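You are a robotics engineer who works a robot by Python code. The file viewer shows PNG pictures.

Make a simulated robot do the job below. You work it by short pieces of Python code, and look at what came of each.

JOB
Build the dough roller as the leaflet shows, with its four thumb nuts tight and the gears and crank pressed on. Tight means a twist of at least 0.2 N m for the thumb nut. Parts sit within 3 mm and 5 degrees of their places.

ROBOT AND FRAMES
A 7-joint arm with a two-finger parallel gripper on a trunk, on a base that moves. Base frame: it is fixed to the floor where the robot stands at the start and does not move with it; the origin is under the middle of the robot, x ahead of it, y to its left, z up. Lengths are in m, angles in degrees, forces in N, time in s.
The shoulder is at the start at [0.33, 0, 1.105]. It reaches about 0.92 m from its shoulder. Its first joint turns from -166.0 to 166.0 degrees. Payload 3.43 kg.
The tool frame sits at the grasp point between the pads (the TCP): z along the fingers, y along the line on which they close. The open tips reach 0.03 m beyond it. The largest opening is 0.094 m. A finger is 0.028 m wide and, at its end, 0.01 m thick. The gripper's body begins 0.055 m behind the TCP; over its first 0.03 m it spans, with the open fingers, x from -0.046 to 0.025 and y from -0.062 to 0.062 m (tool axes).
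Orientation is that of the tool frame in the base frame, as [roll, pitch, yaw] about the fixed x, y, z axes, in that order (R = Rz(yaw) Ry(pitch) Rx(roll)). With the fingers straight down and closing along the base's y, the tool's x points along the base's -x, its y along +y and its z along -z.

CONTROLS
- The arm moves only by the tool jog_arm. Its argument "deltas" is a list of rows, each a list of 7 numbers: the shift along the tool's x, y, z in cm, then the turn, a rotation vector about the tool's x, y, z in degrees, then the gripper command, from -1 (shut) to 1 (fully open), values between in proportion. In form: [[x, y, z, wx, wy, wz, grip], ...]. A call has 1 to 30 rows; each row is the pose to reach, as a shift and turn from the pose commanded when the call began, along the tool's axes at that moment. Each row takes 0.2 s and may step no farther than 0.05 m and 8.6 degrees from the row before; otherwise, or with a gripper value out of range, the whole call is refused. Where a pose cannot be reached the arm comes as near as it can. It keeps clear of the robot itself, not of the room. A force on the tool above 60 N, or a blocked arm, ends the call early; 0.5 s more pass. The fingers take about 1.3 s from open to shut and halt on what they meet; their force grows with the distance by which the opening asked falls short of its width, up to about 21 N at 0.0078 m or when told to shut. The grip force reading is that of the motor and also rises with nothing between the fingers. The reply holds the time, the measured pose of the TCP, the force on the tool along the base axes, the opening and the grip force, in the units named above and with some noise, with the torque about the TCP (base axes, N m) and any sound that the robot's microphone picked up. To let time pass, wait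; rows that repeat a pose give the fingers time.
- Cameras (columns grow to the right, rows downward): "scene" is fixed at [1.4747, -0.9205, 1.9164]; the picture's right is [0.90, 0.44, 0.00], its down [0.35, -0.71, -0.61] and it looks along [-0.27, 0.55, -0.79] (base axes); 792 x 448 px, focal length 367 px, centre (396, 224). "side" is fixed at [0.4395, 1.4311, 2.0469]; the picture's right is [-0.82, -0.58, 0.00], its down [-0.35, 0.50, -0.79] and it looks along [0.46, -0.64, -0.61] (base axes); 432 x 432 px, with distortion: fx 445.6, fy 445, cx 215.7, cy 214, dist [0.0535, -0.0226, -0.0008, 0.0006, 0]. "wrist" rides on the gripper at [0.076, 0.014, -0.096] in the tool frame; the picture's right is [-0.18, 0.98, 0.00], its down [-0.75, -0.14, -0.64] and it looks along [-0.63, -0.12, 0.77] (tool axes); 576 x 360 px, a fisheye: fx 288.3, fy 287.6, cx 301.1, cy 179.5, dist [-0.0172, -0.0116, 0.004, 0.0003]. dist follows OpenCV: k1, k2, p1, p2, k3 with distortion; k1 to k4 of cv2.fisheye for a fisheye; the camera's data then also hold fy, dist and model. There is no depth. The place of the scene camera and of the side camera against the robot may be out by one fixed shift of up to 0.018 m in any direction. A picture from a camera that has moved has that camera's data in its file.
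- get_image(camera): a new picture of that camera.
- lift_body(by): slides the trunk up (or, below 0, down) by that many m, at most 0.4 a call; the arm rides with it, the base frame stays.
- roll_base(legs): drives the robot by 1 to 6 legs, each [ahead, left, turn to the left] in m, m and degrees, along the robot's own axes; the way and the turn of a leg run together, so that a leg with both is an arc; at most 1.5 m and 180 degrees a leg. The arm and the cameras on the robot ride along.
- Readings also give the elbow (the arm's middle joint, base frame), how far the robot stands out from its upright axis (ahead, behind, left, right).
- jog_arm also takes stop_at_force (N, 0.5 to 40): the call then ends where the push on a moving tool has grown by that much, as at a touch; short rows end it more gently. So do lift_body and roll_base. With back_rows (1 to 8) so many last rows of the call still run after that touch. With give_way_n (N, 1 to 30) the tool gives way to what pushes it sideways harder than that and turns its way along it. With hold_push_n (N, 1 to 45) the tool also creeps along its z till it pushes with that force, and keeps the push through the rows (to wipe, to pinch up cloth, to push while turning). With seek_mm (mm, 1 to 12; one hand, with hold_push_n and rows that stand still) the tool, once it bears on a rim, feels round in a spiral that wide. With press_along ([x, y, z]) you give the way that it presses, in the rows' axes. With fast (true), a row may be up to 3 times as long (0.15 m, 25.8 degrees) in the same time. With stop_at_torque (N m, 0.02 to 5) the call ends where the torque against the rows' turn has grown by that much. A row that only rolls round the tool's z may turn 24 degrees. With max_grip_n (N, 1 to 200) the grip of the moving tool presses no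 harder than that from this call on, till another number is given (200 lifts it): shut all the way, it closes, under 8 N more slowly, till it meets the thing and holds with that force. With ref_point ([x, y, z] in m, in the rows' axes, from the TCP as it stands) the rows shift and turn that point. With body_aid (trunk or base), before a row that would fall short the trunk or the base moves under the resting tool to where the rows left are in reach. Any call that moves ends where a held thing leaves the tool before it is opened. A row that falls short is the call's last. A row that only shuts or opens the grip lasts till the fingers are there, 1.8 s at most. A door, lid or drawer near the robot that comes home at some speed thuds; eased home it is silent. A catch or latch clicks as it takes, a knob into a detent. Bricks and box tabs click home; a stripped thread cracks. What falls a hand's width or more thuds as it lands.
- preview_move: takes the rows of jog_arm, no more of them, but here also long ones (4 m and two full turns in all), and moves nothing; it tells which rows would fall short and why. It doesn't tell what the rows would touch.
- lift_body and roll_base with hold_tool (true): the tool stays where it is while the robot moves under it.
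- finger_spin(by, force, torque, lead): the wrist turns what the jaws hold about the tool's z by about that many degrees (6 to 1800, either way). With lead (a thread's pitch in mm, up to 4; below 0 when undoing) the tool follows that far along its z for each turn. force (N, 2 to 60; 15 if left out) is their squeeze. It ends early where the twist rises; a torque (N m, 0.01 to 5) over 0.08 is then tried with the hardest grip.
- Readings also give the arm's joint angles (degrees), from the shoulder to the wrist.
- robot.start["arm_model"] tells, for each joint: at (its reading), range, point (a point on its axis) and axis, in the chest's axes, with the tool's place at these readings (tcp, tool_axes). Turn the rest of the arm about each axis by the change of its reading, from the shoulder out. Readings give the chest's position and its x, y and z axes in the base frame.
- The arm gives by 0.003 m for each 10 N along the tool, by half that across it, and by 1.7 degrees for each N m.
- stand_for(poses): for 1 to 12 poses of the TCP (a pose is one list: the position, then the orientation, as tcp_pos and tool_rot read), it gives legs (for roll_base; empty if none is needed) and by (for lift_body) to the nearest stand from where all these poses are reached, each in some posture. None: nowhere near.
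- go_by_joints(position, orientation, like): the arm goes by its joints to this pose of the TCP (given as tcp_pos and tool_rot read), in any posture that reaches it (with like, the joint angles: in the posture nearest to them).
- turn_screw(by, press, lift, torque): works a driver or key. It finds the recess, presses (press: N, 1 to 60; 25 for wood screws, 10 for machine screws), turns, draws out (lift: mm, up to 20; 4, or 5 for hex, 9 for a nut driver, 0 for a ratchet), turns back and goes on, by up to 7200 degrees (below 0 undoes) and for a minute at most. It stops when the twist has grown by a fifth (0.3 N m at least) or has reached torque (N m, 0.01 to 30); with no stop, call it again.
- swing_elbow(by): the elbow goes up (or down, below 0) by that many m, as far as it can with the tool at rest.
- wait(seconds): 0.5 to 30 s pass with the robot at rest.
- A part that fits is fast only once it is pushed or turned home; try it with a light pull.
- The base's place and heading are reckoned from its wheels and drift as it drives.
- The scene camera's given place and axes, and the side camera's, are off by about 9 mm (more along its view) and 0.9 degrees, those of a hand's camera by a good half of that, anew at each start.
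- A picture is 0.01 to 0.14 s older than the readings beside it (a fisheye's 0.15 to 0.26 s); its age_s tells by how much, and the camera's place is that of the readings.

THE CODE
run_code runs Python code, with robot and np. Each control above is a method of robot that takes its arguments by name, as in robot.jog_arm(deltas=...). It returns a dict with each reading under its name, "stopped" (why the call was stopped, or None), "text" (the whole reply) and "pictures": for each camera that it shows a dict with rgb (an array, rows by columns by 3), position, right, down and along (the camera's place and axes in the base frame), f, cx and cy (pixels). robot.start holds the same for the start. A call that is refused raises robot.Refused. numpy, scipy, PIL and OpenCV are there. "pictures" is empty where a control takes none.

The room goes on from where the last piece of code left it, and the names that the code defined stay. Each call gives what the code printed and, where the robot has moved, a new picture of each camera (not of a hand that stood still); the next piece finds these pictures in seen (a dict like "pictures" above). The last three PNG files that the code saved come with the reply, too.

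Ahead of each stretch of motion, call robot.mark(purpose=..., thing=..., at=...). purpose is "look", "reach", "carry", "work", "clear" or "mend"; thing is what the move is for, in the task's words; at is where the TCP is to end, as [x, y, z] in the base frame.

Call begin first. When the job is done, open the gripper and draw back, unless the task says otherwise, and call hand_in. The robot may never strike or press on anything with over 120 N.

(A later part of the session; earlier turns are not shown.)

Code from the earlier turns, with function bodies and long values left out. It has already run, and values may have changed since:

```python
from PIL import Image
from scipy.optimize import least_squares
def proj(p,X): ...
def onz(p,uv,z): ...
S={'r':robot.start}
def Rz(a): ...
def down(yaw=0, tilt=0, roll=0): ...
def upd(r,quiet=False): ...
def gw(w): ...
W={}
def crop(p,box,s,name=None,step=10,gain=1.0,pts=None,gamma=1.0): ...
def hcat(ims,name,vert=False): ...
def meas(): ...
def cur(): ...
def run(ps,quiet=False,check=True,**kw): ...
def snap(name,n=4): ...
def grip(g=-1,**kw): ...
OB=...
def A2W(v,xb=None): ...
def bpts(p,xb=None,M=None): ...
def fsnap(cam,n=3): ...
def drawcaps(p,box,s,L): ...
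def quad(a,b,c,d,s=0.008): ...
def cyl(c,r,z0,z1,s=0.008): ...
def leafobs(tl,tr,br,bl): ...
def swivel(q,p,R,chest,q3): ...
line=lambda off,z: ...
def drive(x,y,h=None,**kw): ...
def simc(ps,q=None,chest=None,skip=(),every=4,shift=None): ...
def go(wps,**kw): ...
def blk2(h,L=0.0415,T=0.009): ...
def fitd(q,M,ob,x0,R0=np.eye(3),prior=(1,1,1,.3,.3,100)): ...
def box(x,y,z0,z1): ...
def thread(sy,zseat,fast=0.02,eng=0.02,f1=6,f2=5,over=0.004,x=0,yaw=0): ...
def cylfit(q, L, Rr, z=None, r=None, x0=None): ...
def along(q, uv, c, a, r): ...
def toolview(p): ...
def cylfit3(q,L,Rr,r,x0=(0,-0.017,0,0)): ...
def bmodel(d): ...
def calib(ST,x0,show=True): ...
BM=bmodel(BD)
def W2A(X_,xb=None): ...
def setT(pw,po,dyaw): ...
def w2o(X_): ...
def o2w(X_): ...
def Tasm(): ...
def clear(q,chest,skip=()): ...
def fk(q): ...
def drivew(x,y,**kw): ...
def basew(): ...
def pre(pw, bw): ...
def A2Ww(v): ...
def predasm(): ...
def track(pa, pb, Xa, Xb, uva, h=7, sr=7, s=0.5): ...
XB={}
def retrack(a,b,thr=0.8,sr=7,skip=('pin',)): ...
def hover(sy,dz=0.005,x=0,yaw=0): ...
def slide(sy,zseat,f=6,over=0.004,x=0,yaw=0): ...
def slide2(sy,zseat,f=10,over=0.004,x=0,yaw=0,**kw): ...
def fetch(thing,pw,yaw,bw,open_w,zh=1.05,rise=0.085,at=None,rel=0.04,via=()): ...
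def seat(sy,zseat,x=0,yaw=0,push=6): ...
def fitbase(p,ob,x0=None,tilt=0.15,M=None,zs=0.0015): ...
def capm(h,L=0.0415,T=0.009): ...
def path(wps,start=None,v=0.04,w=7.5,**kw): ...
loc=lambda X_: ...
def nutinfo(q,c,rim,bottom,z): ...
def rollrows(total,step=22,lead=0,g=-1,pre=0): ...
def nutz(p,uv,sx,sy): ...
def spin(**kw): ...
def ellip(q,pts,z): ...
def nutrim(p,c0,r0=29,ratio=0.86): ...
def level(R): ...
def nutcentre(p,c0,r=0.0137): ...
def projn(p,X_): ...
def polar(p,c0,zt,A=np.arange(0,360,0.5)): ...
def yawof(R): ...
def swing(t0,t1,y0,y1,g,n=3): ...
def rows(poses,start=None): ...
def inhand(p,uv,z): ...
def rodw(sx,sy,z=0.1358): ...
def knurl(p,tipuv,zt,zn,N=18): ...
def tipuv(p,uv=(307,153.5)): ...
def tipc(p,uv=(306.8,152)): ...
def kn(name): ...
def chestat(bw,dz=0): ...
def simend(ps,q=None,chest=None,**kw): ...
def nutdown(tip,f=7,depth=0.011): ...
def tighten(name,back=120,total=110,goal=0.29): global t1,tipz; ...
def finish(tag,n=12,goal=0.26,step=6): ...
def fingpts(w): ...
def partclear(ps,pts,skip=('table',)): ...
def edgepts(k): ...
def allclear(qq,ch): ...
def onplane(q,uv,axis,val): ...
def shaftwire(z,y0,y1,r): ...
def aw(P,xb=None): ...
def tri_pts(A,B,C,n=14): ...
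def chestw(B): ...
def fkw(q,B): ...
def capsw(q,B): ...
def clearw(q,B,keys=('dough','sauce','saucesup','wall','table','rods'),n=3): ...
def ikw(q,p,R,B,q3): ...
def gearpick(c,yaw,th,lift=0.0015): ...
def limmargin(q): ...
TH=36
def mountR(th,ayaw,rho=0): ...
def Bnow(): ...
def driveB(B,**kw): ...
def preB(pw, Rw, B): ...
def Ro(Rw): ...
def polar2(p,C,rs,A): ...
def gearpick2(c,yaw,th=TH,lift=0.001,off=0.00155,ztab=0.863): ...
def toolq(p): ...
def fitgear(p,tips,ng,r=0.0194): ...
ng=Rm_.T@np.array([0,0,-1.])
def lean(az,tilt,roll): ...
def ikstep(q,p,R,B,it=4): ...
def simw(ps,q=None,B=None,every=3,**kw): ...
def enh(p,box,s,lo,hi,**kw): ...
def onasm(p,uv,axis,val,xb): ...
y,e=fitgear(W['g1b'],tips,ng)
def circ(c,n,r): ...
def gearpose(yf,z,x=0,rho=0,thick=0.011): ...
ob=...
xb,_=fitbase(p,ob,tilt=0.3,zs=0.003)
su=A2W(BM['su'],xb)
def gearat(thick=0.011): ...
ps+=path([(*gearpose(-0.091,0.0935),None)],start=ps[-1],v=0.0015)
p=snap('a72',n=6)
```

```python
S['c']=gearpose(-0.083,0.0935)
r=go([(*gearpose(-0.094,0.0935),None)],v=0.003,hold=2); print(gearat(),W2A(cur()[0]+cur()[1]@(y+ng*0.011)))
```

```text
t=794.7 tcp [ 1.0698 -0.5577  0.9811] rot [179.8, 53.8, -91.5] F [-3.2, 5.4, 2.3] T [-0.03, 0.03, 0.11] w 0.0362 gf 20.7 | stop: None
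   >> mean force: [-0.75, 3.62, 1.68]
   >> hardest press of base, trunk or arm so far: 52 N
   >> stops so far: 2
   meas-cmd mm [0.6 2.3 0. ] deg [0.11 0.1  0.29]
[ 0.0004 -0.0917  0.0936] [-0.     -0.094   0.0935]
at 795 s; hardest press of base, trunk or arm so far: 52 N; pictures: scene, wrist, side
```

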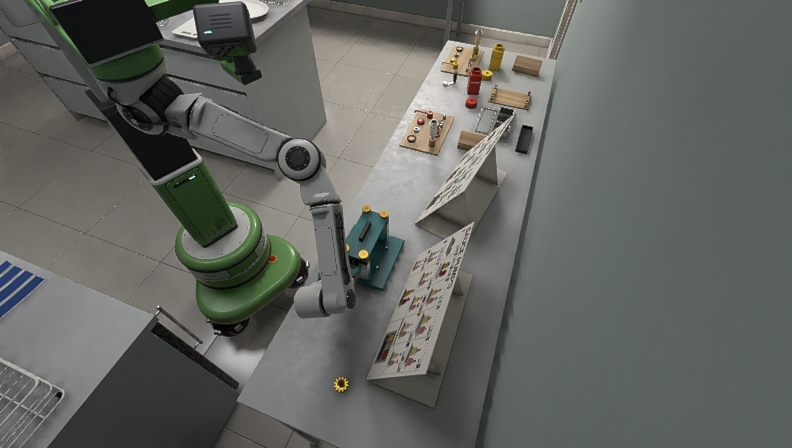

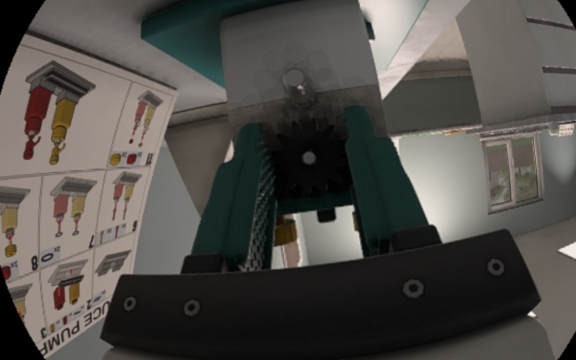

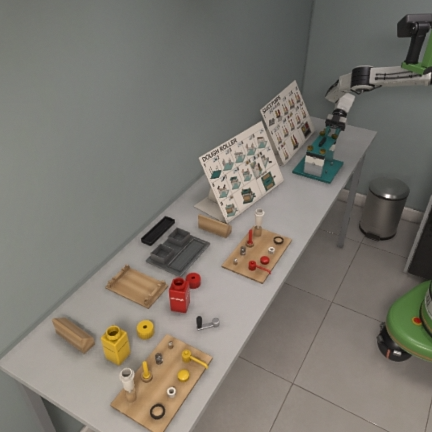

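```python
B=Bnow(); q=np.array(S['r']['joint angles']); print(B,q)
for rho in (0,-15,15):
    for yf in (-0.135,-0.088):
        t_,R_=gearpose(yf,0.0595,rho=rho)
        for q3 in (120,130):
            qq,e=ikw(q,o2w(t_),Rz(-S['T'][2])@R_,B,q3); print(rho,yf,np.round(qq),'%.4f'%e,clearw(qq,B,n=1))
# tooth phase of the brass gear from the earlier picture
p=W['a66']; Tp=(np.array([1.236,-0.749,0.874]),np.array([1.1543,-0.8277,0.874]),-7.46)
tt=onz(p,[(218,92.7),(209.3,94),(203,98.8),(199.8,107.3),(201.6,115.6),(206.8,122.3),(214,125.8),(222,125),(228.3,120.8),(231.7,112.8),(231,103.8),(226.3,97)],0.871); cc=tt.mean(0)
a=np.degrees(np.arctan2(*(tt-cc)[:,[1,0]].T)); print('r',np.linalg.norm(tt-cc,axis=1).mean(),'phase world',np.degrees(np.angle(np.mean(np.exp(12j*np.radians(a+7.46)))))/12)
```

```text
[  0.3311  -0.3811 -19.0783   1.3977] [ -32.5   80.1  124.7   66.3  -69.9 -102.9 -154.9]
0 -0.135 [ -25.   73.  120.   55.  -66. -103. -152.] 0.0000 [(0.052, 'cam', 'table')]
0 -0.135 [ -22.   77.  130.   54.  -77.  -98. -154.] 0.0000 [(0.052, 'cam', 'table')]
0 -0.088 [ -33.   74.  120.   61.  -62. -103. -152.] 0.0000 [(0.052, 'cam', 'table')]
0 -0.088 [ -29.   78.  130.   60.  -73.  -97. -154.] 0.0000 [(0.052, 'cam', 'table')]
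-15 -0.135 [ -22.   72.  120.   43.  -72. -105. -134.] 0.0000 [(0.056, 'cam', 'table')]
-15 -0.135 [ -19.   75.  130.   42.  -83. -101. -135.] 0.0000 [(0.056, 'cam', 'table')]
-15 -0.088 [ -29.   72.  120.   50.  -69. -105. -135.] 0.0000 [(0.057, 'cam', 'table')]
-15 -0.088 [ -26.   76.  130.   49.  -80. -100. -136.] 0.0000 [(0.057, 'cam', 'table')]
15 -0.135 [ -27.   73.  120.   63.  -58. -104. -169.] 0.0000 [(0.048, 'cam', 'table')]
15 -0.135 [ -23.   78.  130.   62.  -69.  -97. -171.] 0.0000 [(0.048, 'cam', 'table')]
15 -0.088 [ -35.   73.  120.   69.  -54. -104. -168.] 0.0000 [(0.048, 'cam', 'table')]
15 -0.088 [ -30.   79.  130.   68.  -65.  -97. -172.] 0.0000 [(0.048, 'cam', 'table')]
r 0.01955469647882235 phase world -13.384674848227007
at 795 s; hardest press of base, trunk or arm so far: 52 N; pictures: none, as the robot has not moved
```

```python
t,R=cur(); gbr=np.array([1.236,-0.749])
tp,Rp=gearpick2(gbr,-88.4,ztab=0.8605)
robot.mark(purpose='clear',thing='black gear',at=list(t+[0,-0.035,0.005]))
grip(gw(0.05),quiet=True)
robot.mark(purpose='reach',thing='brass gear',at=list(w2o(tp)))
tw=o2w(t)
wp=[(w2o(tw+[0.003,-0.035,0.004]),None,None),(w2o([1.15,-0.63,1.0]),Ro(lean(-86,45,115)),None),(w2o([1.20,-0.73,0.985]),Ro(lean(-88,38,45)),None),(w2o(tp+[0,-0.003,0.06]),Ro(Rp),None)]
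ps=path(wp,v=0.035,w=8.3,blend=0.02); q=simw(ps,every=4)
fin=path([(w2o(tp),None,None)],start=ps[-1],v=0.02); simw(fin,q=q,keys=('sauce','saucesup')); print(partclear(fin,fingpts(0.05)))
r=run(ps+[ps[-1]]*2); assert not r['stopped']; print(r['joint angles'])
p=snap('a73',n=6); crop(p,(250,85,370,205),8,'l.png',gamma=0.7,pts=[proj(p,w2o(np.r_[gbr,0.871]))])
```

```text
0 [ 1.124 -0.508  0.983] [ -30.   79.  123.   63.  -71. -104. -154.] e0.000 (0.074, 'upper', 'bracket')
4 [ 1.136 -0.57   0.991] [ -23.   80.  121.   58.  -74. -102. -126.] e0.000 (0.09, 'upper', 'bracket')
8 [ 1.148 -0.622  0.998] [ -17.   80.  119.   51.  -77. -101.  -91.] e0.000 (0.104, 'upper', 'bracket')
12 [ 1.169 -0.668  0.994] [ -9.  78. 118.  38. -78. -98. -53.] e0.000 (0.122, 'upper', 'bracket')
16 [ 1.192 -0.713  0.988] [  5.  73. 114.   9. -79. -94.  -6.] e0.000 (0.127, 'upper', 'bracket')
17 [ 1.198 -0.723  0.985] [ 10.  76. 116.  13. -77. -97.   8.] e0.052 (0.127, 'upper', 'bracket')
18 [ 1.204 -0.732  0.981] [ 17.  68. 106.   2. -74. -90.  21.] e0.096 (0.099, 'box', 'table')
19 [ 1.21  -0.738  0.977] [ 17.  71. 107.  13. -66. -93.  21.] e0.117 (0.113, 'box', 'table')
20 [ 1.216 -0.743  0.971] [ 26.  73.  73.   2. -45. -85.  44.] e0.203 (0.127, 'upper', 'bracket')
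21 [ 1.223 -0.749  0.966] [ 26.  73.  50.   2.  -9. -85.  44.] e0.162 (0.127, 'upper', 'bracket')
22 [ 1.229 -0.754  0.96 ] [ 26.  69.  20.   2.  15. -85.  58.] e0.168 (0.121, 'box', 'table')
23 [ 1.234 -0.758  0.956] [  20.   46.  -17.   25.   50. -107.   71.] e0.209 (-0.006, 'box', 'table')
24 [ 1.236 -0.76   0.954] [  21.   46.  -59.   25.   73. -106.   71.] e0.276 (-0.023, 'body', 'table')
worst (-0.023, 'body', 'table')
0 [ 1.236 -0.759  0.945] [ 21.  64. -86.  25.  90. -87.  71.] e0.098 (0.127, 'upper', 'bracket')
1 [ 1.236 -0.759  0.929] [ 21.  64. -74.  25.  90. -80.  71.] e0.033 (0.111, 'body', 'sauce')
2 [ 1.236 -0.758  0.912] [ 21.  64. -69.  25.  90. -80.  71.] e0.036 (0.11, 'body', 'sauce')
3 [ 1.236 -0.757  0.9  ] [ 21.  64. -68.  25.  90. -80.  71.] e0.045 (0.109, 'body', 'sauce')
4 [ 1.236 -0.757  0.894] [ 21.  64. -68.  25.  90. -79.  71.] e0.049 (0.109, 'body', 'sauce')
worst (0.109, 'body', 'sauce')
[((0.033, 4), 'sauce'), ((0.107, 4), 'saucesup'), ((0.293, 4), 'rods')]
Traceback (most recent call last):
  File "code189", line 10, in <module>
    r=run(ps+[ps[-1]]*2); assert not r['stopped']; print(r['joint angles'])
  File "code19", line 21, in run
    if not pv_ok(pv): raise RuntimeError('PREVIEW: '+pv['text'])
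                      ^^^^^^^^^^^^^^^^^^^^^^^^^^^^^^^^^^^^^^^^^^
RuntimeError: PREVIEW: would fall short: row 18, 20, 21, 22, 23, 24, 25, 26, 27 (row 18: joint 4 at its end (1 is at the shoulder); short by 0.004 m and 2.0 degrees; the last pose is in reach with the trunk moved by -0.2 m; with body_aid the robot looks for a place from which the rows are in reach)
at 796 s; hardest press of base, trunk or arm so far: 52 N; pictures: scene, wrist, side
```

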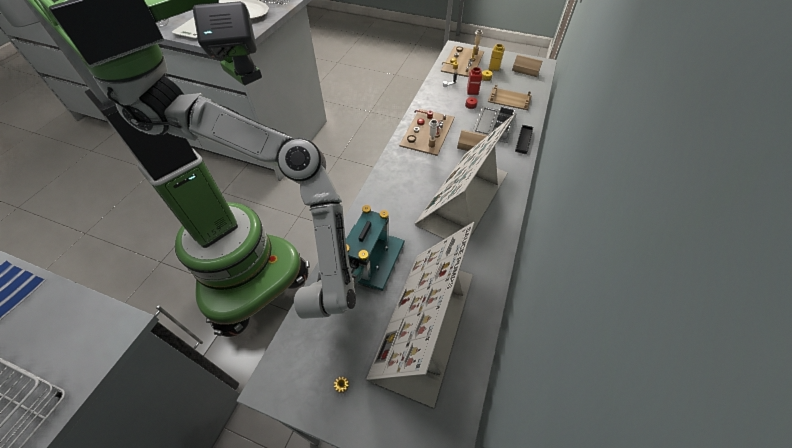

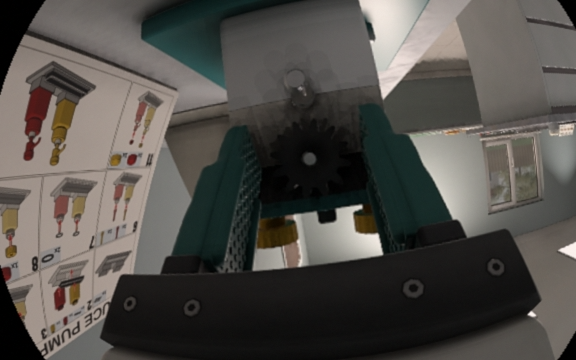

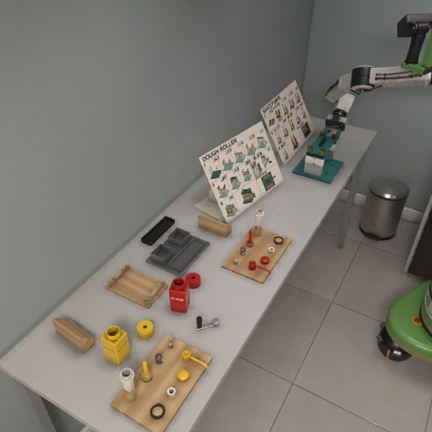

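```python
t,R=cur(); tw=o2w(t)
for az in (-133.4,-148.4,-178.4):
    tp,Rp=gearpick2(gbr,az,ztab=0.8605)
    wp=[(w2o(tw+[0.003,-0.035,0.004]),None,None),(w2o([1.15,-0.62,1.0]),Ro(lean(-85+(az+85)*0.4,45,115)),None),(w2o([1.20,-0.71,0.985]),Ro(lean(-85+(az+85)*0.8,38,45)),None),(w2o(tp+[0,-0.003,0.06]),Ro(Rp),None)]
    ps=path(wp,v=0.035,w=8.3,blend=0.02); print(az,len(ps)); q=simw(ps,every=40)
    fin=path([(w2o(tp),None,None)],start=ps[-1],v=0.02); simw(fin,q=q,keys=('sauce','saucesup'),every=40); print(partclear(fin,fingpts(0.05)))
```

```text
-133.4 29
0 [ 1.124 -0.509  0.983] [ -30.   79.  123.   63.  -71. -104. -154.] e0.000 (0.074, 'upper', 'bracket')
28 [ 1.231 -0.758  0.954] [ -2.  77. 119.  33. -70. -72.  69.] e0.000 (0.108, 'box', 'table')
worst (0.074, 'upper', 'bracket')
0 [ 1.231 -0.757  0.945] [ -1.  75. 119.  31. -69. -71.  70.] e0.000 (0.127, 'upper', 'bracket')
4 [ 1.231 -0.755  0.894] [  9.  66. 113.   6. -70. -64.  81.] e0.000 (0.109, 'cam', 'sauce')
worst (0.109, 'cam', 'sauce')
[((0.053, 4), 'sauce'), ((0.107, 4), 'saucesup'), ((0.276, 2), 'rods')]
-148.4 31
0 [ 1.124 -0.508  0.983] [ -30.   79.  123.   63.  -71. -104. -154.] e0.000 (0.073, 'upper', 'bracket')
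30 [ 1.229 -0.756  0.954] [ -8.  80. 123.  48. -66. -65.  71.] e0.000 (0.108, 'box', 'table')
worst (0.073, 'upper', 'bracket')
0 [ 1.229 -0.756  0.945] [ -7.  79. 123.  46. -65. -64.  72.] e0.000 (0.123, 'upper', 'bracket')
4 [ 1.229 -0.753  0.894] [ -4.  72. 121.  35. -63. -60.  75.] e0.000 (0.112, 'cam', 'sauce')
worst (0.112, 'cam', 'sauce')
[((0.054, 4), 'sauce'), ((0.1, 4), 'saucesup'), ((0.273, 3), 'rods')]
-178.4 34
0 [ 1.124 -0.508  0.983] [ -30.   79.  123.   63.  -71. -104. -154.] e0.000 (0.074, 'upper', 'bracket')
33 [ 1.228 -0.752  0.954] [-14.  87. 133.  65. -60. -45.  81.] e0.000 (0.102, 'upper', 'bracket')
worst (0.074, 'upper', 'bracket')
0 [ 1.228 -0.752  0.945] [-14.  86. 132.  63. -59. -45.  82.] e0.000 (0.103, 'upper', 'bracket')
4 [ 1.228 -0.749  0.894] [-13.  78. 130.  55. -55. -43.  84.] e0.000 (0.113, 'body', 'sauce')
worst (0.103, 'upper', 'bracket')
[((0.039, 4), 'sauce'), ((0.093, 4), 'saucesup'), ((0.264, 4), 'rods')]
at 796 s; hardest press of base, trunk or arm so far: 52 N; pictures: none, as the robot has not moved
```

```python
az=-148.4; tp,Rp=gearpick2(gbr,az,ztab=0.8605)
robot.mark(purpose='reach',thing='brass gear',at=list(w2o(tp)))
wp=[(w2o(tw+[0.003,-0.035,0.004]),None,None),(w2o([1.15,-0.62,1.0]),Ro(lean(-85+(az+85)*0.4,45,115)),None),(w2o([1.20,-0.71,0.985]),Ro(lean(-85+(az+85)*0.8,38,45)),None),(w2o(tp+[0,-0.003,0.055]),Ro(Rp),None)]
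ps=path(wp,v=0.035,w=8.45,blend=0.02); print(len(ps))
r=run(ps); assert not r['stopped']; upd(robot.wait(seconds=0.5),True); print(r['joint angles'])
p=snap('a73',n=6); crop(p,(250,85,370,205),8,'l.png',gamma=0.7,pts=[proj(p,w2o(np.r_[gbr,0.871]))])
```

```text
30
t=802.7 tcp [ 1.1456 -0.8362  0.9483] rot [-179.7, -36.1, 24.7] F [-0.8, -0.2, -0.5] T [0.0, 0.02, -0.02] w 0.0505 gf 0.0 | stop: None
   >> hardest press of base, trunk or arm so far: 52 N
   >> stops so far: 2
   meas-cmd mm [ 1.  1. -0.] deg [ 0.28  0.   -0.14]
[-8.1, 80.5, 124.0, 48.9, -65.6, -64.9, 70.6]
at 803 s; hardest press of base, trunk or arm so far: 52 N; pictures: scene, wrist, side, l.png
```

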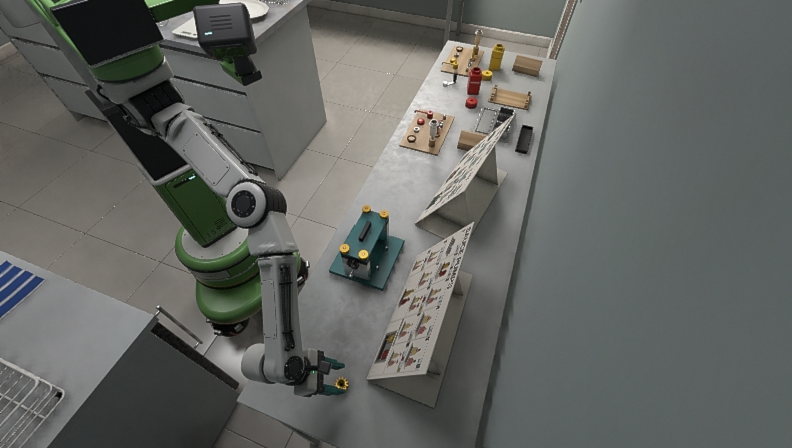

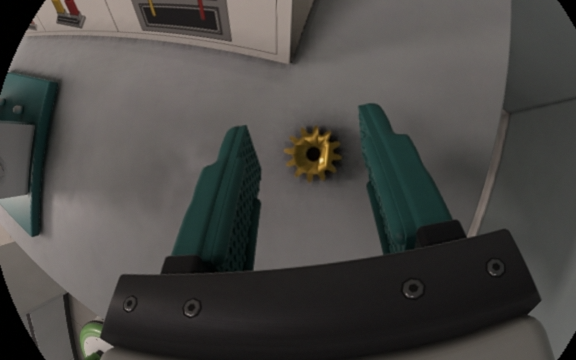

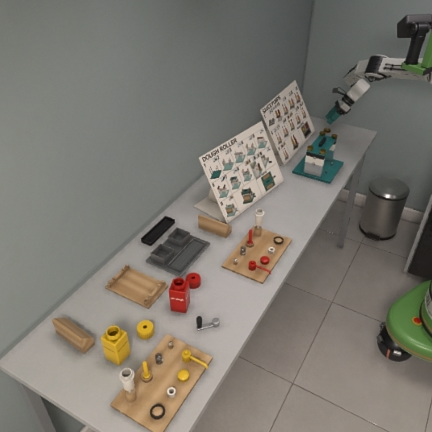

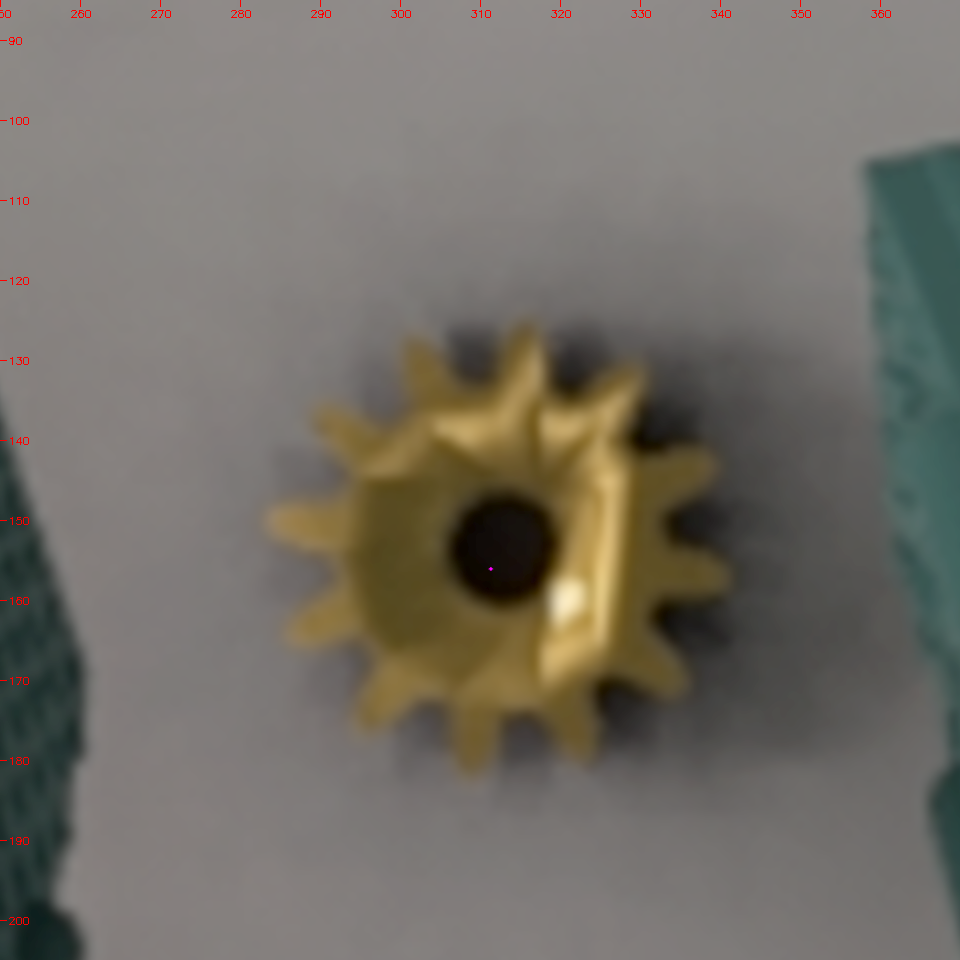

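```python
p=W['a73']; t,R=cur(); ng=R.T@np.array([0,0,-1.])
tips=[(315.8,125),(301.3,127.2),(289,136.2),(283.2,150.2),(285.6,164.8),(295.2,176.4),(309.2,182),(323.4,180.8),(335.8,171.3),(341.2,157.2),(339.6,142.4),(330.4,130.8)]
yy,e=fitgear(p,tips,ng); C=t+R@yy; print(C,e)
C=np.reshape(onz(p,[np.mean(tips,0)],0.8705),3)
Rg=down(yawof(R)-1.0,-TH); tg=C-Rg@np.array([-0.0067,0,0.0238]); print(tg,'corner z',(tg+Rg@[-0.014,0,0.03])[2])
go([(tg+[0,0,0.012],Rg,gw(0.048))],v=0.015,quiet=True)
r=go([(tg,Rg,None)],v=0.003,stop_at_force=3)
if r['stopped']: go([(cur()[0]+[0,0,0.0005],None,None)],quiet=True)
grip(-1); ng=meas()[1].T@np.array([0,0,-1.]); print(ng)
p=snap('g2h',n=6); crop(p,(255,105,365,210),9,'l.png',gamma=0.7)
```

```text
[ 1.1542 -0.8311  0.8723] [-0.15 -0.24  0.13  0.31  0.08 -0.26 -0.27  0.19  0.13 -0.1   0.18 -0.03]
[ 1.1463 -0.8345  0.8937] corner z 0.8611932622931403
t=806.4 tcp [ 1.1467 -0.8332  0.8921] rot [-179.9, -35.9, 24.0] F [-0.1, 0.6, -0.2] T [-0.01, 0.01, 0.03] w 0.0483 gf 0.0 | stop: None
   >> hardest press of base, trunk or arm so far: 52 N
   >> stops so far: 2
   meas-cmd mm [ 0.5  0.7 -0.8] deg [0.01 0.16 0.07]
t=807.6 tcp [ 1.1468 -0.8328  0.8922] rot [-180.0, -35.9, 24.0] F [-0.4, 0.3, 1.6] T [-0.04, -0.01, 0.01] w 0.0366 gf 21.2 | stop: None
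   >> mean force: [0.23, 0.11, 0.25]
   >> hardest press of base, trunk or arm so far: 52 N
   >> stops so far: 2
   meas-cmd mm [ 0.6  1.1 -0.8] deg [-0.05  0.13  0.03]
[-0.5859  0.0001  0.8104]
at 808 s; hardest press of base, trunk or arm so far: 52 N; pictures: scene, wrist, side, l.png
```

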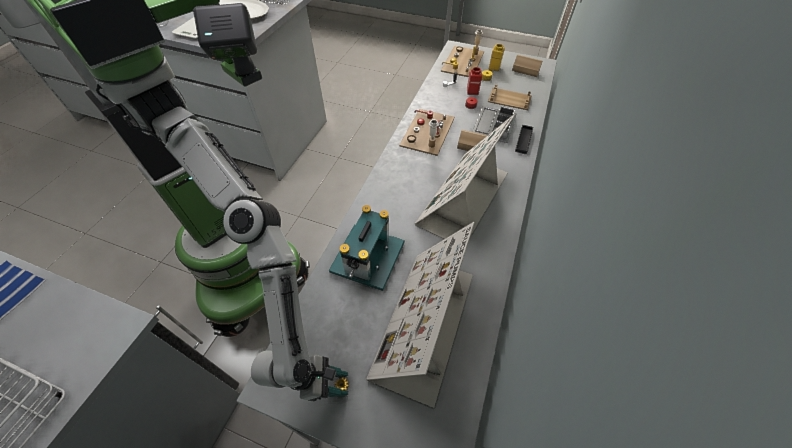

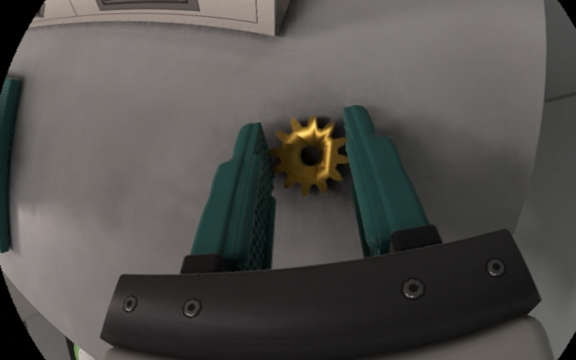

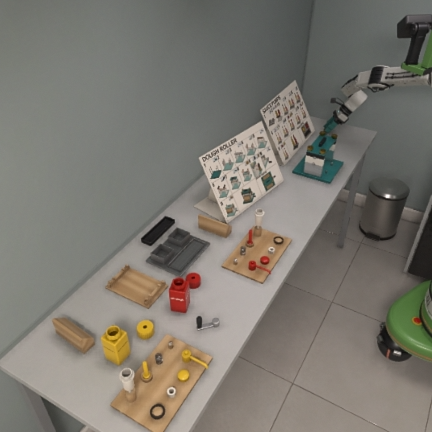

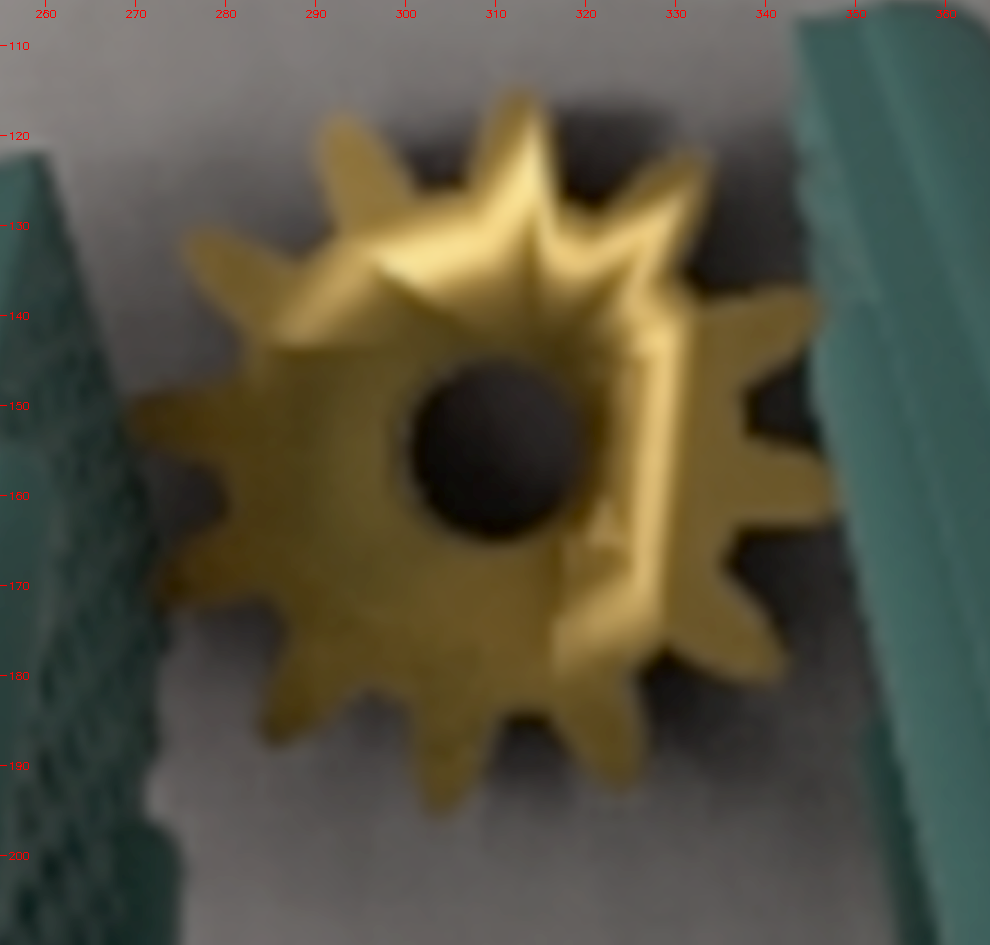

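```python
tips=[(313,115),(292.4,117.6),(275.5,131.3),(269.3,151.5),(284.8,187.7),(304,195.6),(324.5,193.3),(342.3,179.3),(333.2,121.8)]
y,e=fitgear(W['g2h'],tips,ng,r=0.0196); print(y,e,proj(toolq(W['g2h']),y)); S['gear']=(y,ng)
t,R=cur(); t1,R1=gearpose(-0.1295,0.0595,rho=-15); t0,_=gearpose(-0.15,0.068,rho=-15)
robot.mark(purpose='carry',thing='brass gear',at=list(gearpose(-0.091,0.0595,rho=-15)[0]))
wp=[(t+[0,0,0.04],None,None),(w2o([1.20,-0.70,0.985]),Ro(lean(-132,38,50)),None),(w2o([1.155,-0.62,0.99]),Ro(lean(-102,46,115)),None),(t0,R1,None),(t1,R1,None)]
ps=path(wp,v=0.03,w=8.45,blend=0.015); print(len(ps)); simw(ps,every=5,keys=('sauce','table','rods'))
r=run(ps); assert not r['stopped']; upd(robot.wait(seconds=0.5),True); print(r['joint angles'])
p=snap('a74',n=8)
hcat([enh(p,(290,135,330,175),16,0,160,step=5,pts=np.r_[proj(p,aw(shaftwire(0.0595,-0.1235,-0.1235,0.0035)))]),enh(p,(210,60,410,260),4.5,0,150,step=20,pts=[v for k,v in bpts(p).items() if k[0] in 'os' and k[-1] in 'rul' and not k.endswith(('nl','fl'))])],'a.png')
```

```text
[-0.0053  0.0002  0.0235] [-0.27  0.17  0.28 -0.29  0.    0.    0.09 -0.04  0.05] [308.9999 155.097 ]
32
0 [ 1.23  -0.753  0.91 ] [ -6.  75. 121.  41. -62. -62.  74.] e0.000 (0.064, 'box', 'table')
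5 [ 1.215 -0.726  0.96 ] [-12.  80. 119.  55. -60. -74.  38.] e0.000 (0.113, 'box', 'table')
10 [ 1.196 -0.694  0.985] [-17.  81. 115.  62. -58. -84.  -1.] e0.000 (0.103, 'upper', 'bracket')
15 [ 1.177 -0.659  0.988] [-18.  78. 112.  62. -55. -95. -38.] e0.000 (0.102, 'upper', 'bracket')
20 [ 1.158 -0.624  0.989] [ -22.   76.  109.   61.  -56. -103.  -72.] e0.000 (0.098, 'upper', 'bracket')
25 [ 1.142 -0.582  0.973] [ -22.   72.  108.   53.  -56. -110. -105.] e0.000 (0.104, 'upper', 'bracket')
30 [ 1.129 -0.534  0.951] [ -24.   68.  107.   45.  -59. -112. -132.] e0.000 (0.06, 'cam', 'table')
31 [ 1.128 -0.524  0.947] [ -26.   68.  108.   45.  -59. -111. -132.] e0.000 (0.056, 'cam', 'table')
worst (0.056, 'cam', 'table')
t=811.2 tcp [ 1.103  -0.7345  0.9869] rot [135.1, -4.4, 141.3] F [0.5, -0.2, -0.3] T [-0.01, 0.01, 0.0] w 0.0366 gf 20.9 | stop: None
   >> hardest press of base, trunk or arm so far: 52 N
   >> stops so far: 2
   meas-cmd mm [-0.9  0.4 -1.2] deg [0.01 0.02 0.12]
t=814.9 tcp [ 1.0707 -0.5936  0.9464] rot [155.2, 51.5, -111.3] F [-0.5, 0.1, -1.0] T [0.03, 0.0, 0.02] w 0.0366 gf 20.7 | stop: None
   >> hardest press of base, trunk or arm so far: 52 N
   >> stops so far: 2
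   meas-cmd mm [-0.3  0.5 -0.6] deg [0.09 0.14 0.14]
[-25.8, 68.1, 109.4, 45.7, -59.9, -110.5, -133.0]
at 815 s; hardest press of base, trunk or arm so far: 52 N; pictures: scene, wrist, side, a.png
```

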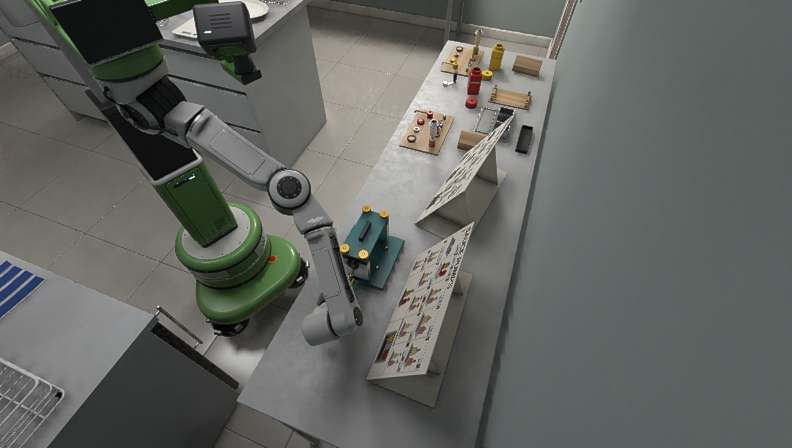

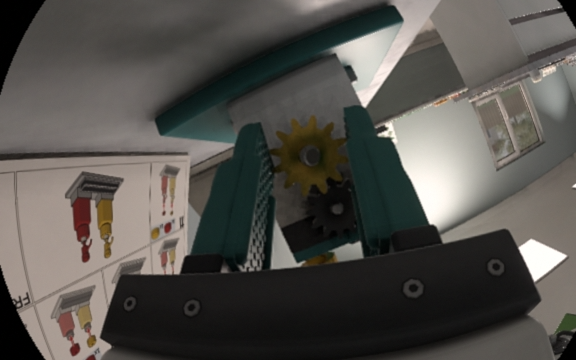

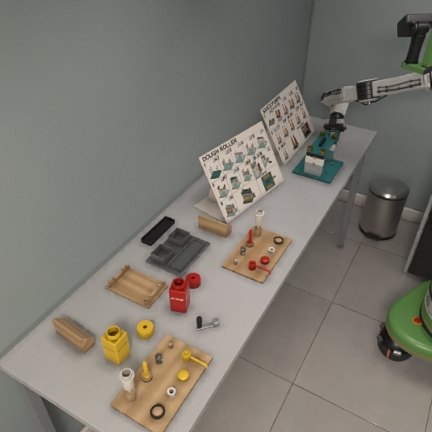

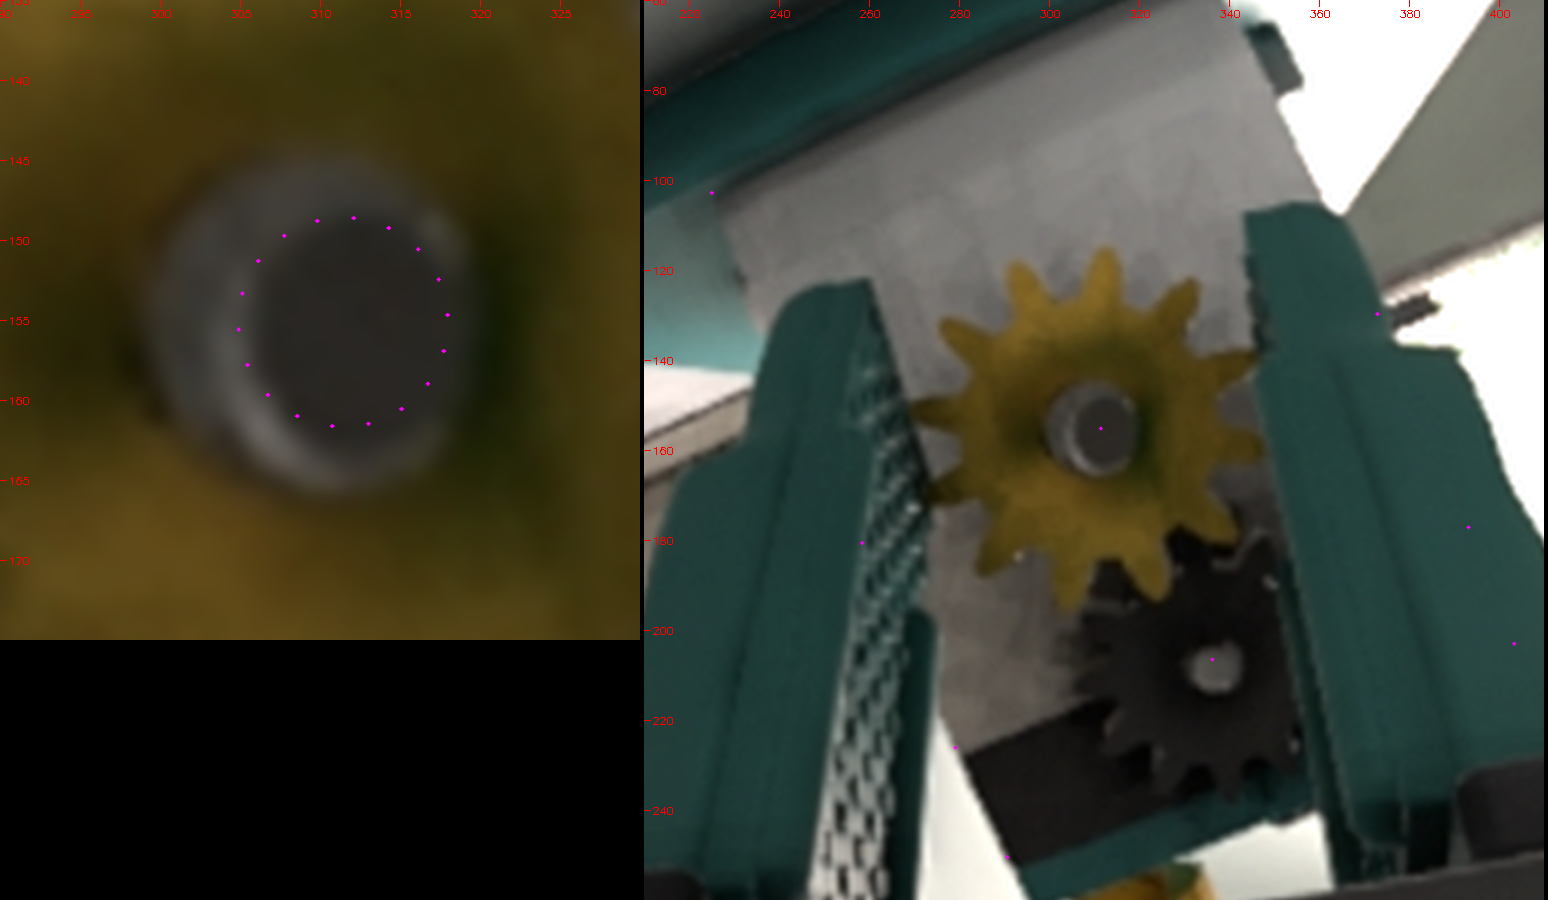

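```python
p=W['a74']; enh(p,(295,170,370,245),12,0,70,name='a.png',step=5)
xb=S['asm'].copy()
d1=onasm(p,(312.8,156.0),1,-0.1235,xb)-BM['sl']; d2=onasm(p,(336.8,208.2),1,-0.1045,xb)-BM['su']; print(d1,d2)
def phase(p,uv,yv,xb):
    X_=np.array([onasm(p,u,1,yv,xb) for u in uv]); s=least_squares(lambda c:np.hypot(X_[:,0]-c[0],X_[:,2]-c[1])-0.0194,[X_[:,0].mean(),X_[:,2].mean()+0.0],x_scale=0.001)
    a=np.arctan2(X_[:,0]-s.x[0],X_[:,2]-s.x[1]); return s.x.round(4),np.degrees(a).round(1),round(np.degrees(np.angle(np.mean(np.exp(12j*a))))/12,1)
print('brass',phase(p,tips,-0.1405,xb))
X_=np.array([onasm(p,u,1,-0.102,xb) for u in [(312.3,222),(324,233.7),(339.5,237),(354.3,230)]])-BM['su']-d2; print('black',np.degrees(np.arctan2(X_[:,0],X_[:,2])),np.hypot(X_[:,0],X_[:,2]))
```

```text
[-0.0005  0.      0.0007] [0.0001 0.     0.0011]
brass (array([0.0001, 0.0595]), array([-150. , -179.4,  149.8,  119.5,   60.6,   30.9,    1.7,  -30.2, -119.9]), np.float64(0.3))
black [ 81.9209  48.3234  17.5665 -14.281 ] [0.0178 0.0186 0.0191 0.0183]
at 815 s; hardest press of base, trunk or arm so far: 52 N; pictures: a.png
```

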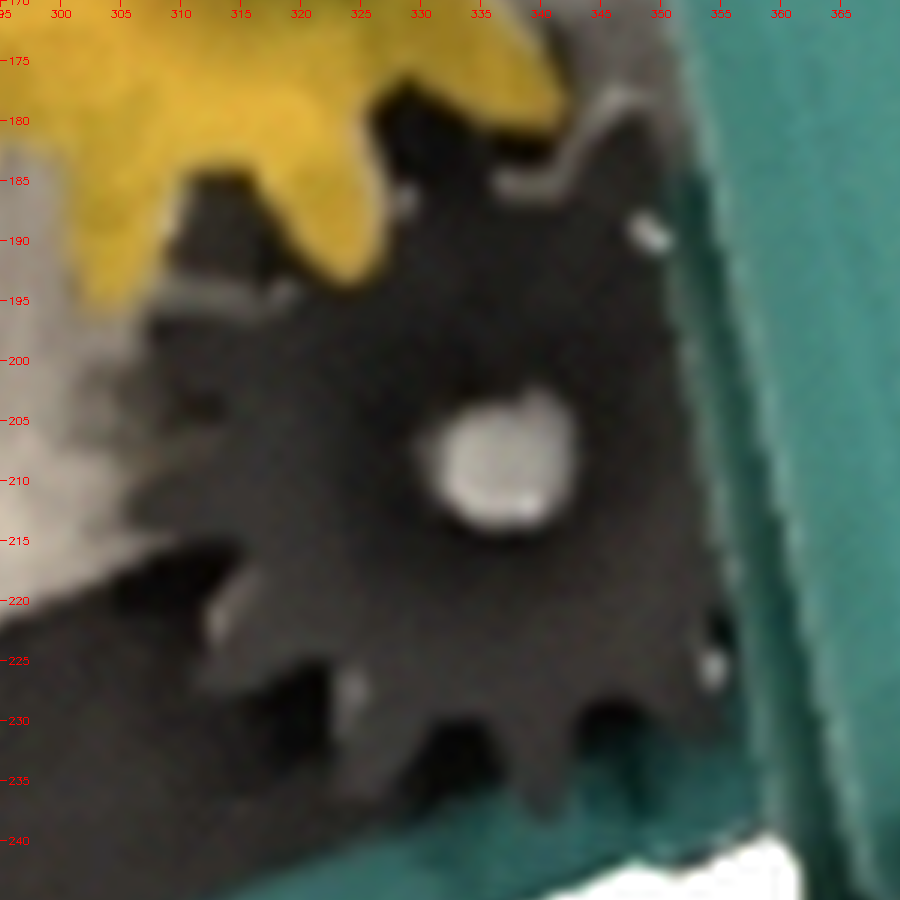

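```python
S['asm'][:3]+=Rz(S['asm'][5])@np.array([-0.0004,0,0.0008])
robot.mark(purpose='work',thing='brass gear',at=list(gearpose(-0.091,0.0595,rho=-15)[0]))
GP=lambda yf: (*gearpose(yf,0.0595,rho=-15),None)
ps=path([GP(-0.127)],v=0.0015); ps+=path([GP(-0.119)],start=ps[-1],v=0.002); ps+=path([GP(-0.106)],start=ps[-1],v=0.004); ps+=path([GP(-0.0915)],start=ps[-1],v=0.002)
r=run(ps,stop_at_force=8); print(gearat())
p=snap('a75',n=6); enh(p,(230,80,400,260),5.5,0,130,step=20,name='a.png')
```

```text
t=820.8 tcp [ 1.0718 -0.5565  0.9472] rot [155.1, 51.5, -111.3] F [0.3, 0.2, -1.7] T [-0.01, 0.01, 0.01] w 0.0366 gf 20.8 | stop: None
   >> hardest press of base, trunk or arm so far: 52 N
   >> stops so far: 2
   meas-cmd mm [ 0.1  0.1 -1.3] deg [0.04 0.19 0.22]
[-0.0001 -0.0914  0.0582]
at 821 s; hardest press of base, trunk or arm so far: 52 N; pictures: scene, wrist, side, a.png
```

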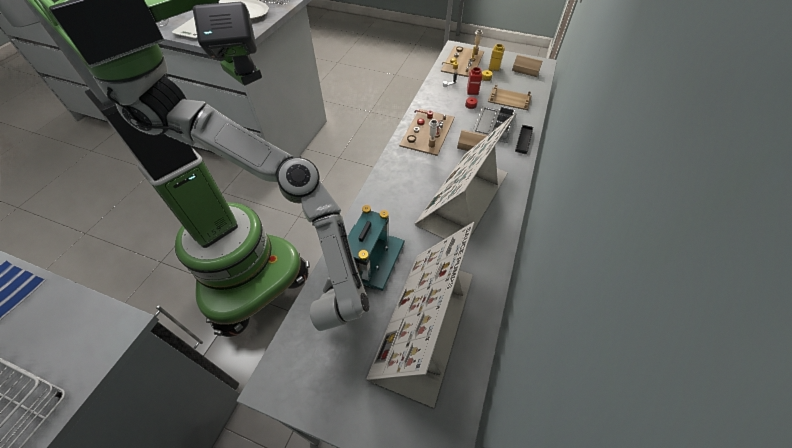

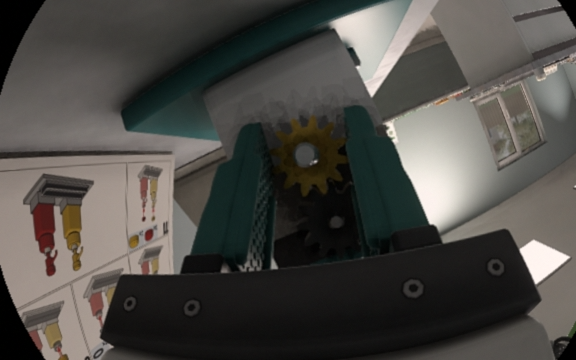

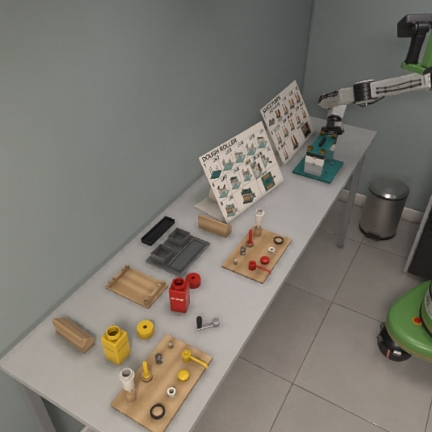

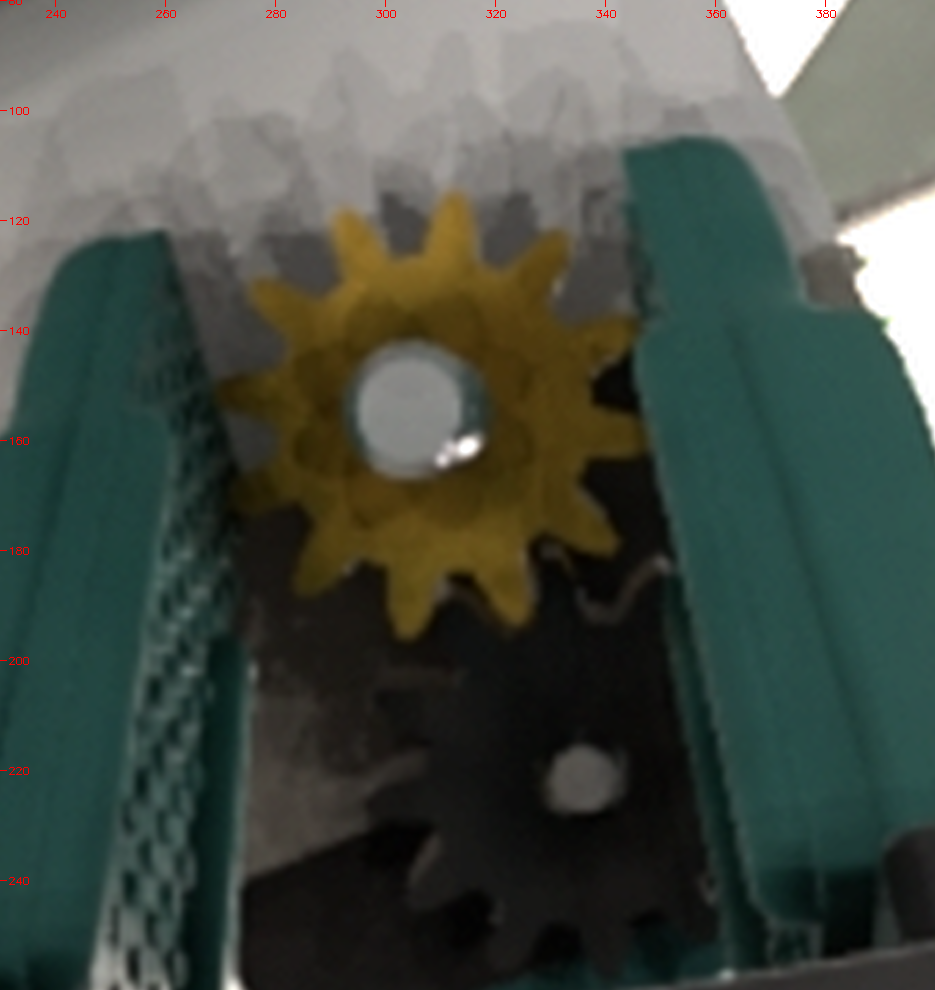

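```python
r=go([GP(-0.083)],v=0.001,stop_at_force=15); print(gearat())
if not r['stopped']: S['c']=GP(-0.083)[:2]
if 'snap' in r['text']:
    r=go([GP(-0.0945)],v=0.003,hold=2); print(gearat())
```

```text
t=822.9 tcp [ 1.071  -0.5562  0.9473] rot [155.2, 50.9, -111.4] F [0.0, -14.3, -2.8] T [-0.15, -0.01, 0.09] w 0.0366 gf 21.0 | stop: None
   >> heard: snap
   >> hardest press of base, trunk or arm so far: 52 N
   >> stops so far: 2
   meas-cmd mm [-0.6 -7.2 -0.7] deg [-0.52  0.33  0.07]
   (resynced)
[-0.0005 -0.0903  0.0585]
t=824.6 tcp [ 1.0714 -0.5566  0.9472] rot [155.3, 51.5, -111.4] F [0.9, 4.8, -1.8] T [-0.07, 0.01, -0.01] w 0.0366 gf 20.8 | stop: None
   >> mean force: [0.35, 4.12, -1.58]
   >> hardest press of base, trunk or arm so far: 52 N
   >> stops so far: 2
   meas-cmd mm [ 0.1  3.5 -0.2] deg [0.   0.09 0.11]
[-0.     -0.091   0.0593]
at 825 s; hardest press of base, trunk or arm so far: 52 N; pictures: scene, wrist, side
```

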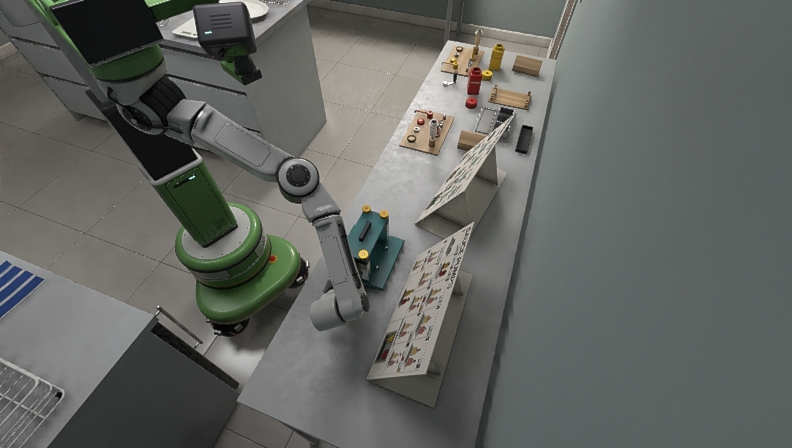

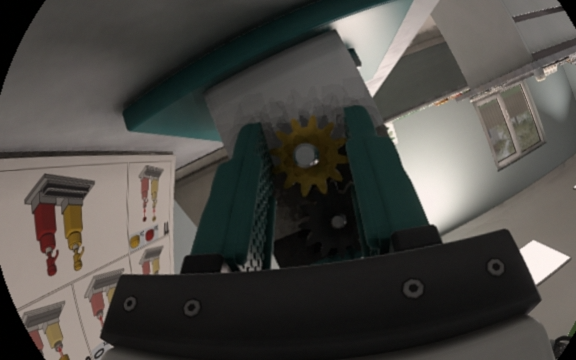

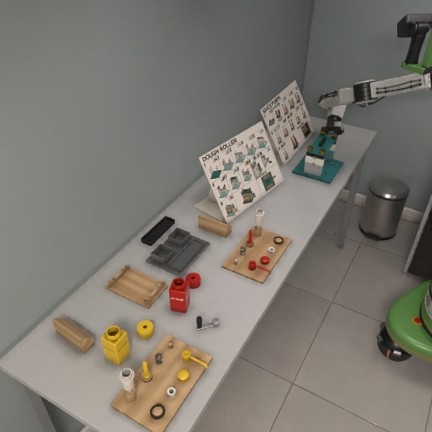

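```python
sd=fsnap('side'); sc=fsnap('scene')
hcat([crop(W['a41'],(415,5,535,75),7,gamma=0.8),crop(W['n2h'],(490,50,576,130),7,gamma=0.8)],'a.png')
hcat([crop(sd,(188,305,228,340),16,gamma=0.8,step=5),crop(sc,(432,62,472,97),16,gamma=0.8,step=5)],'b.png')
print([k for k in W])
```

```text
['over0', 'leaf1', 'leaf2', 'b1h', 'b1h2', 'b1l', 'b1g', 'a1', 'a2', 'a3', 'c0', 'b2h', 'a4', 'a5', 'a6', 'r1h', 'r1g', 'a7', 'a8', 'a9', 'w1h', 'w1g', 'a10', 'a11', 'a12', 'a13', 'a14', 'w2h', 'a15', 'a16', 'a17', 'r2h', 'a18', 'a19', 'a20', 'c1h', 'a21', 'a22', 'c2h', 'a23', 'a24', 'a25', 'plh', 'a26', 'a27', 'a28', 'a29', 'n1h', 'a30', 'a31', 'a32', 'a33', 'a34', 'a35', 'a36', 'a37', 'a38', 'a39', 'a40', 'n1a', 'n1b0', 'n1b1', 'n1b2', 'a41', 'n2h', 'a42', 'a43', 'a44', 'a45', 'a46', 'a47', 'a48', 'a49_0', 'a49_1', 'a50', 'a51', 'n3h', 'a52', 'a53', 'a54', 'a55', 'a56', 'a57_0', 'a58', 'a59', 'a60', 'n4h', 'a61', 'a62', 'a63', 'a64_0', 'a64_1', 'a65', 'a66', 'a67', 'a68', 'g1h', 'g1b', 'a69', 'a70', 'a71', 'a72', 'a73', 'g2h', 'a74', 'a75']
at 825 s; hardest press of base, trunk or arm so far: 52 N; pictures: a.png, b.png
```

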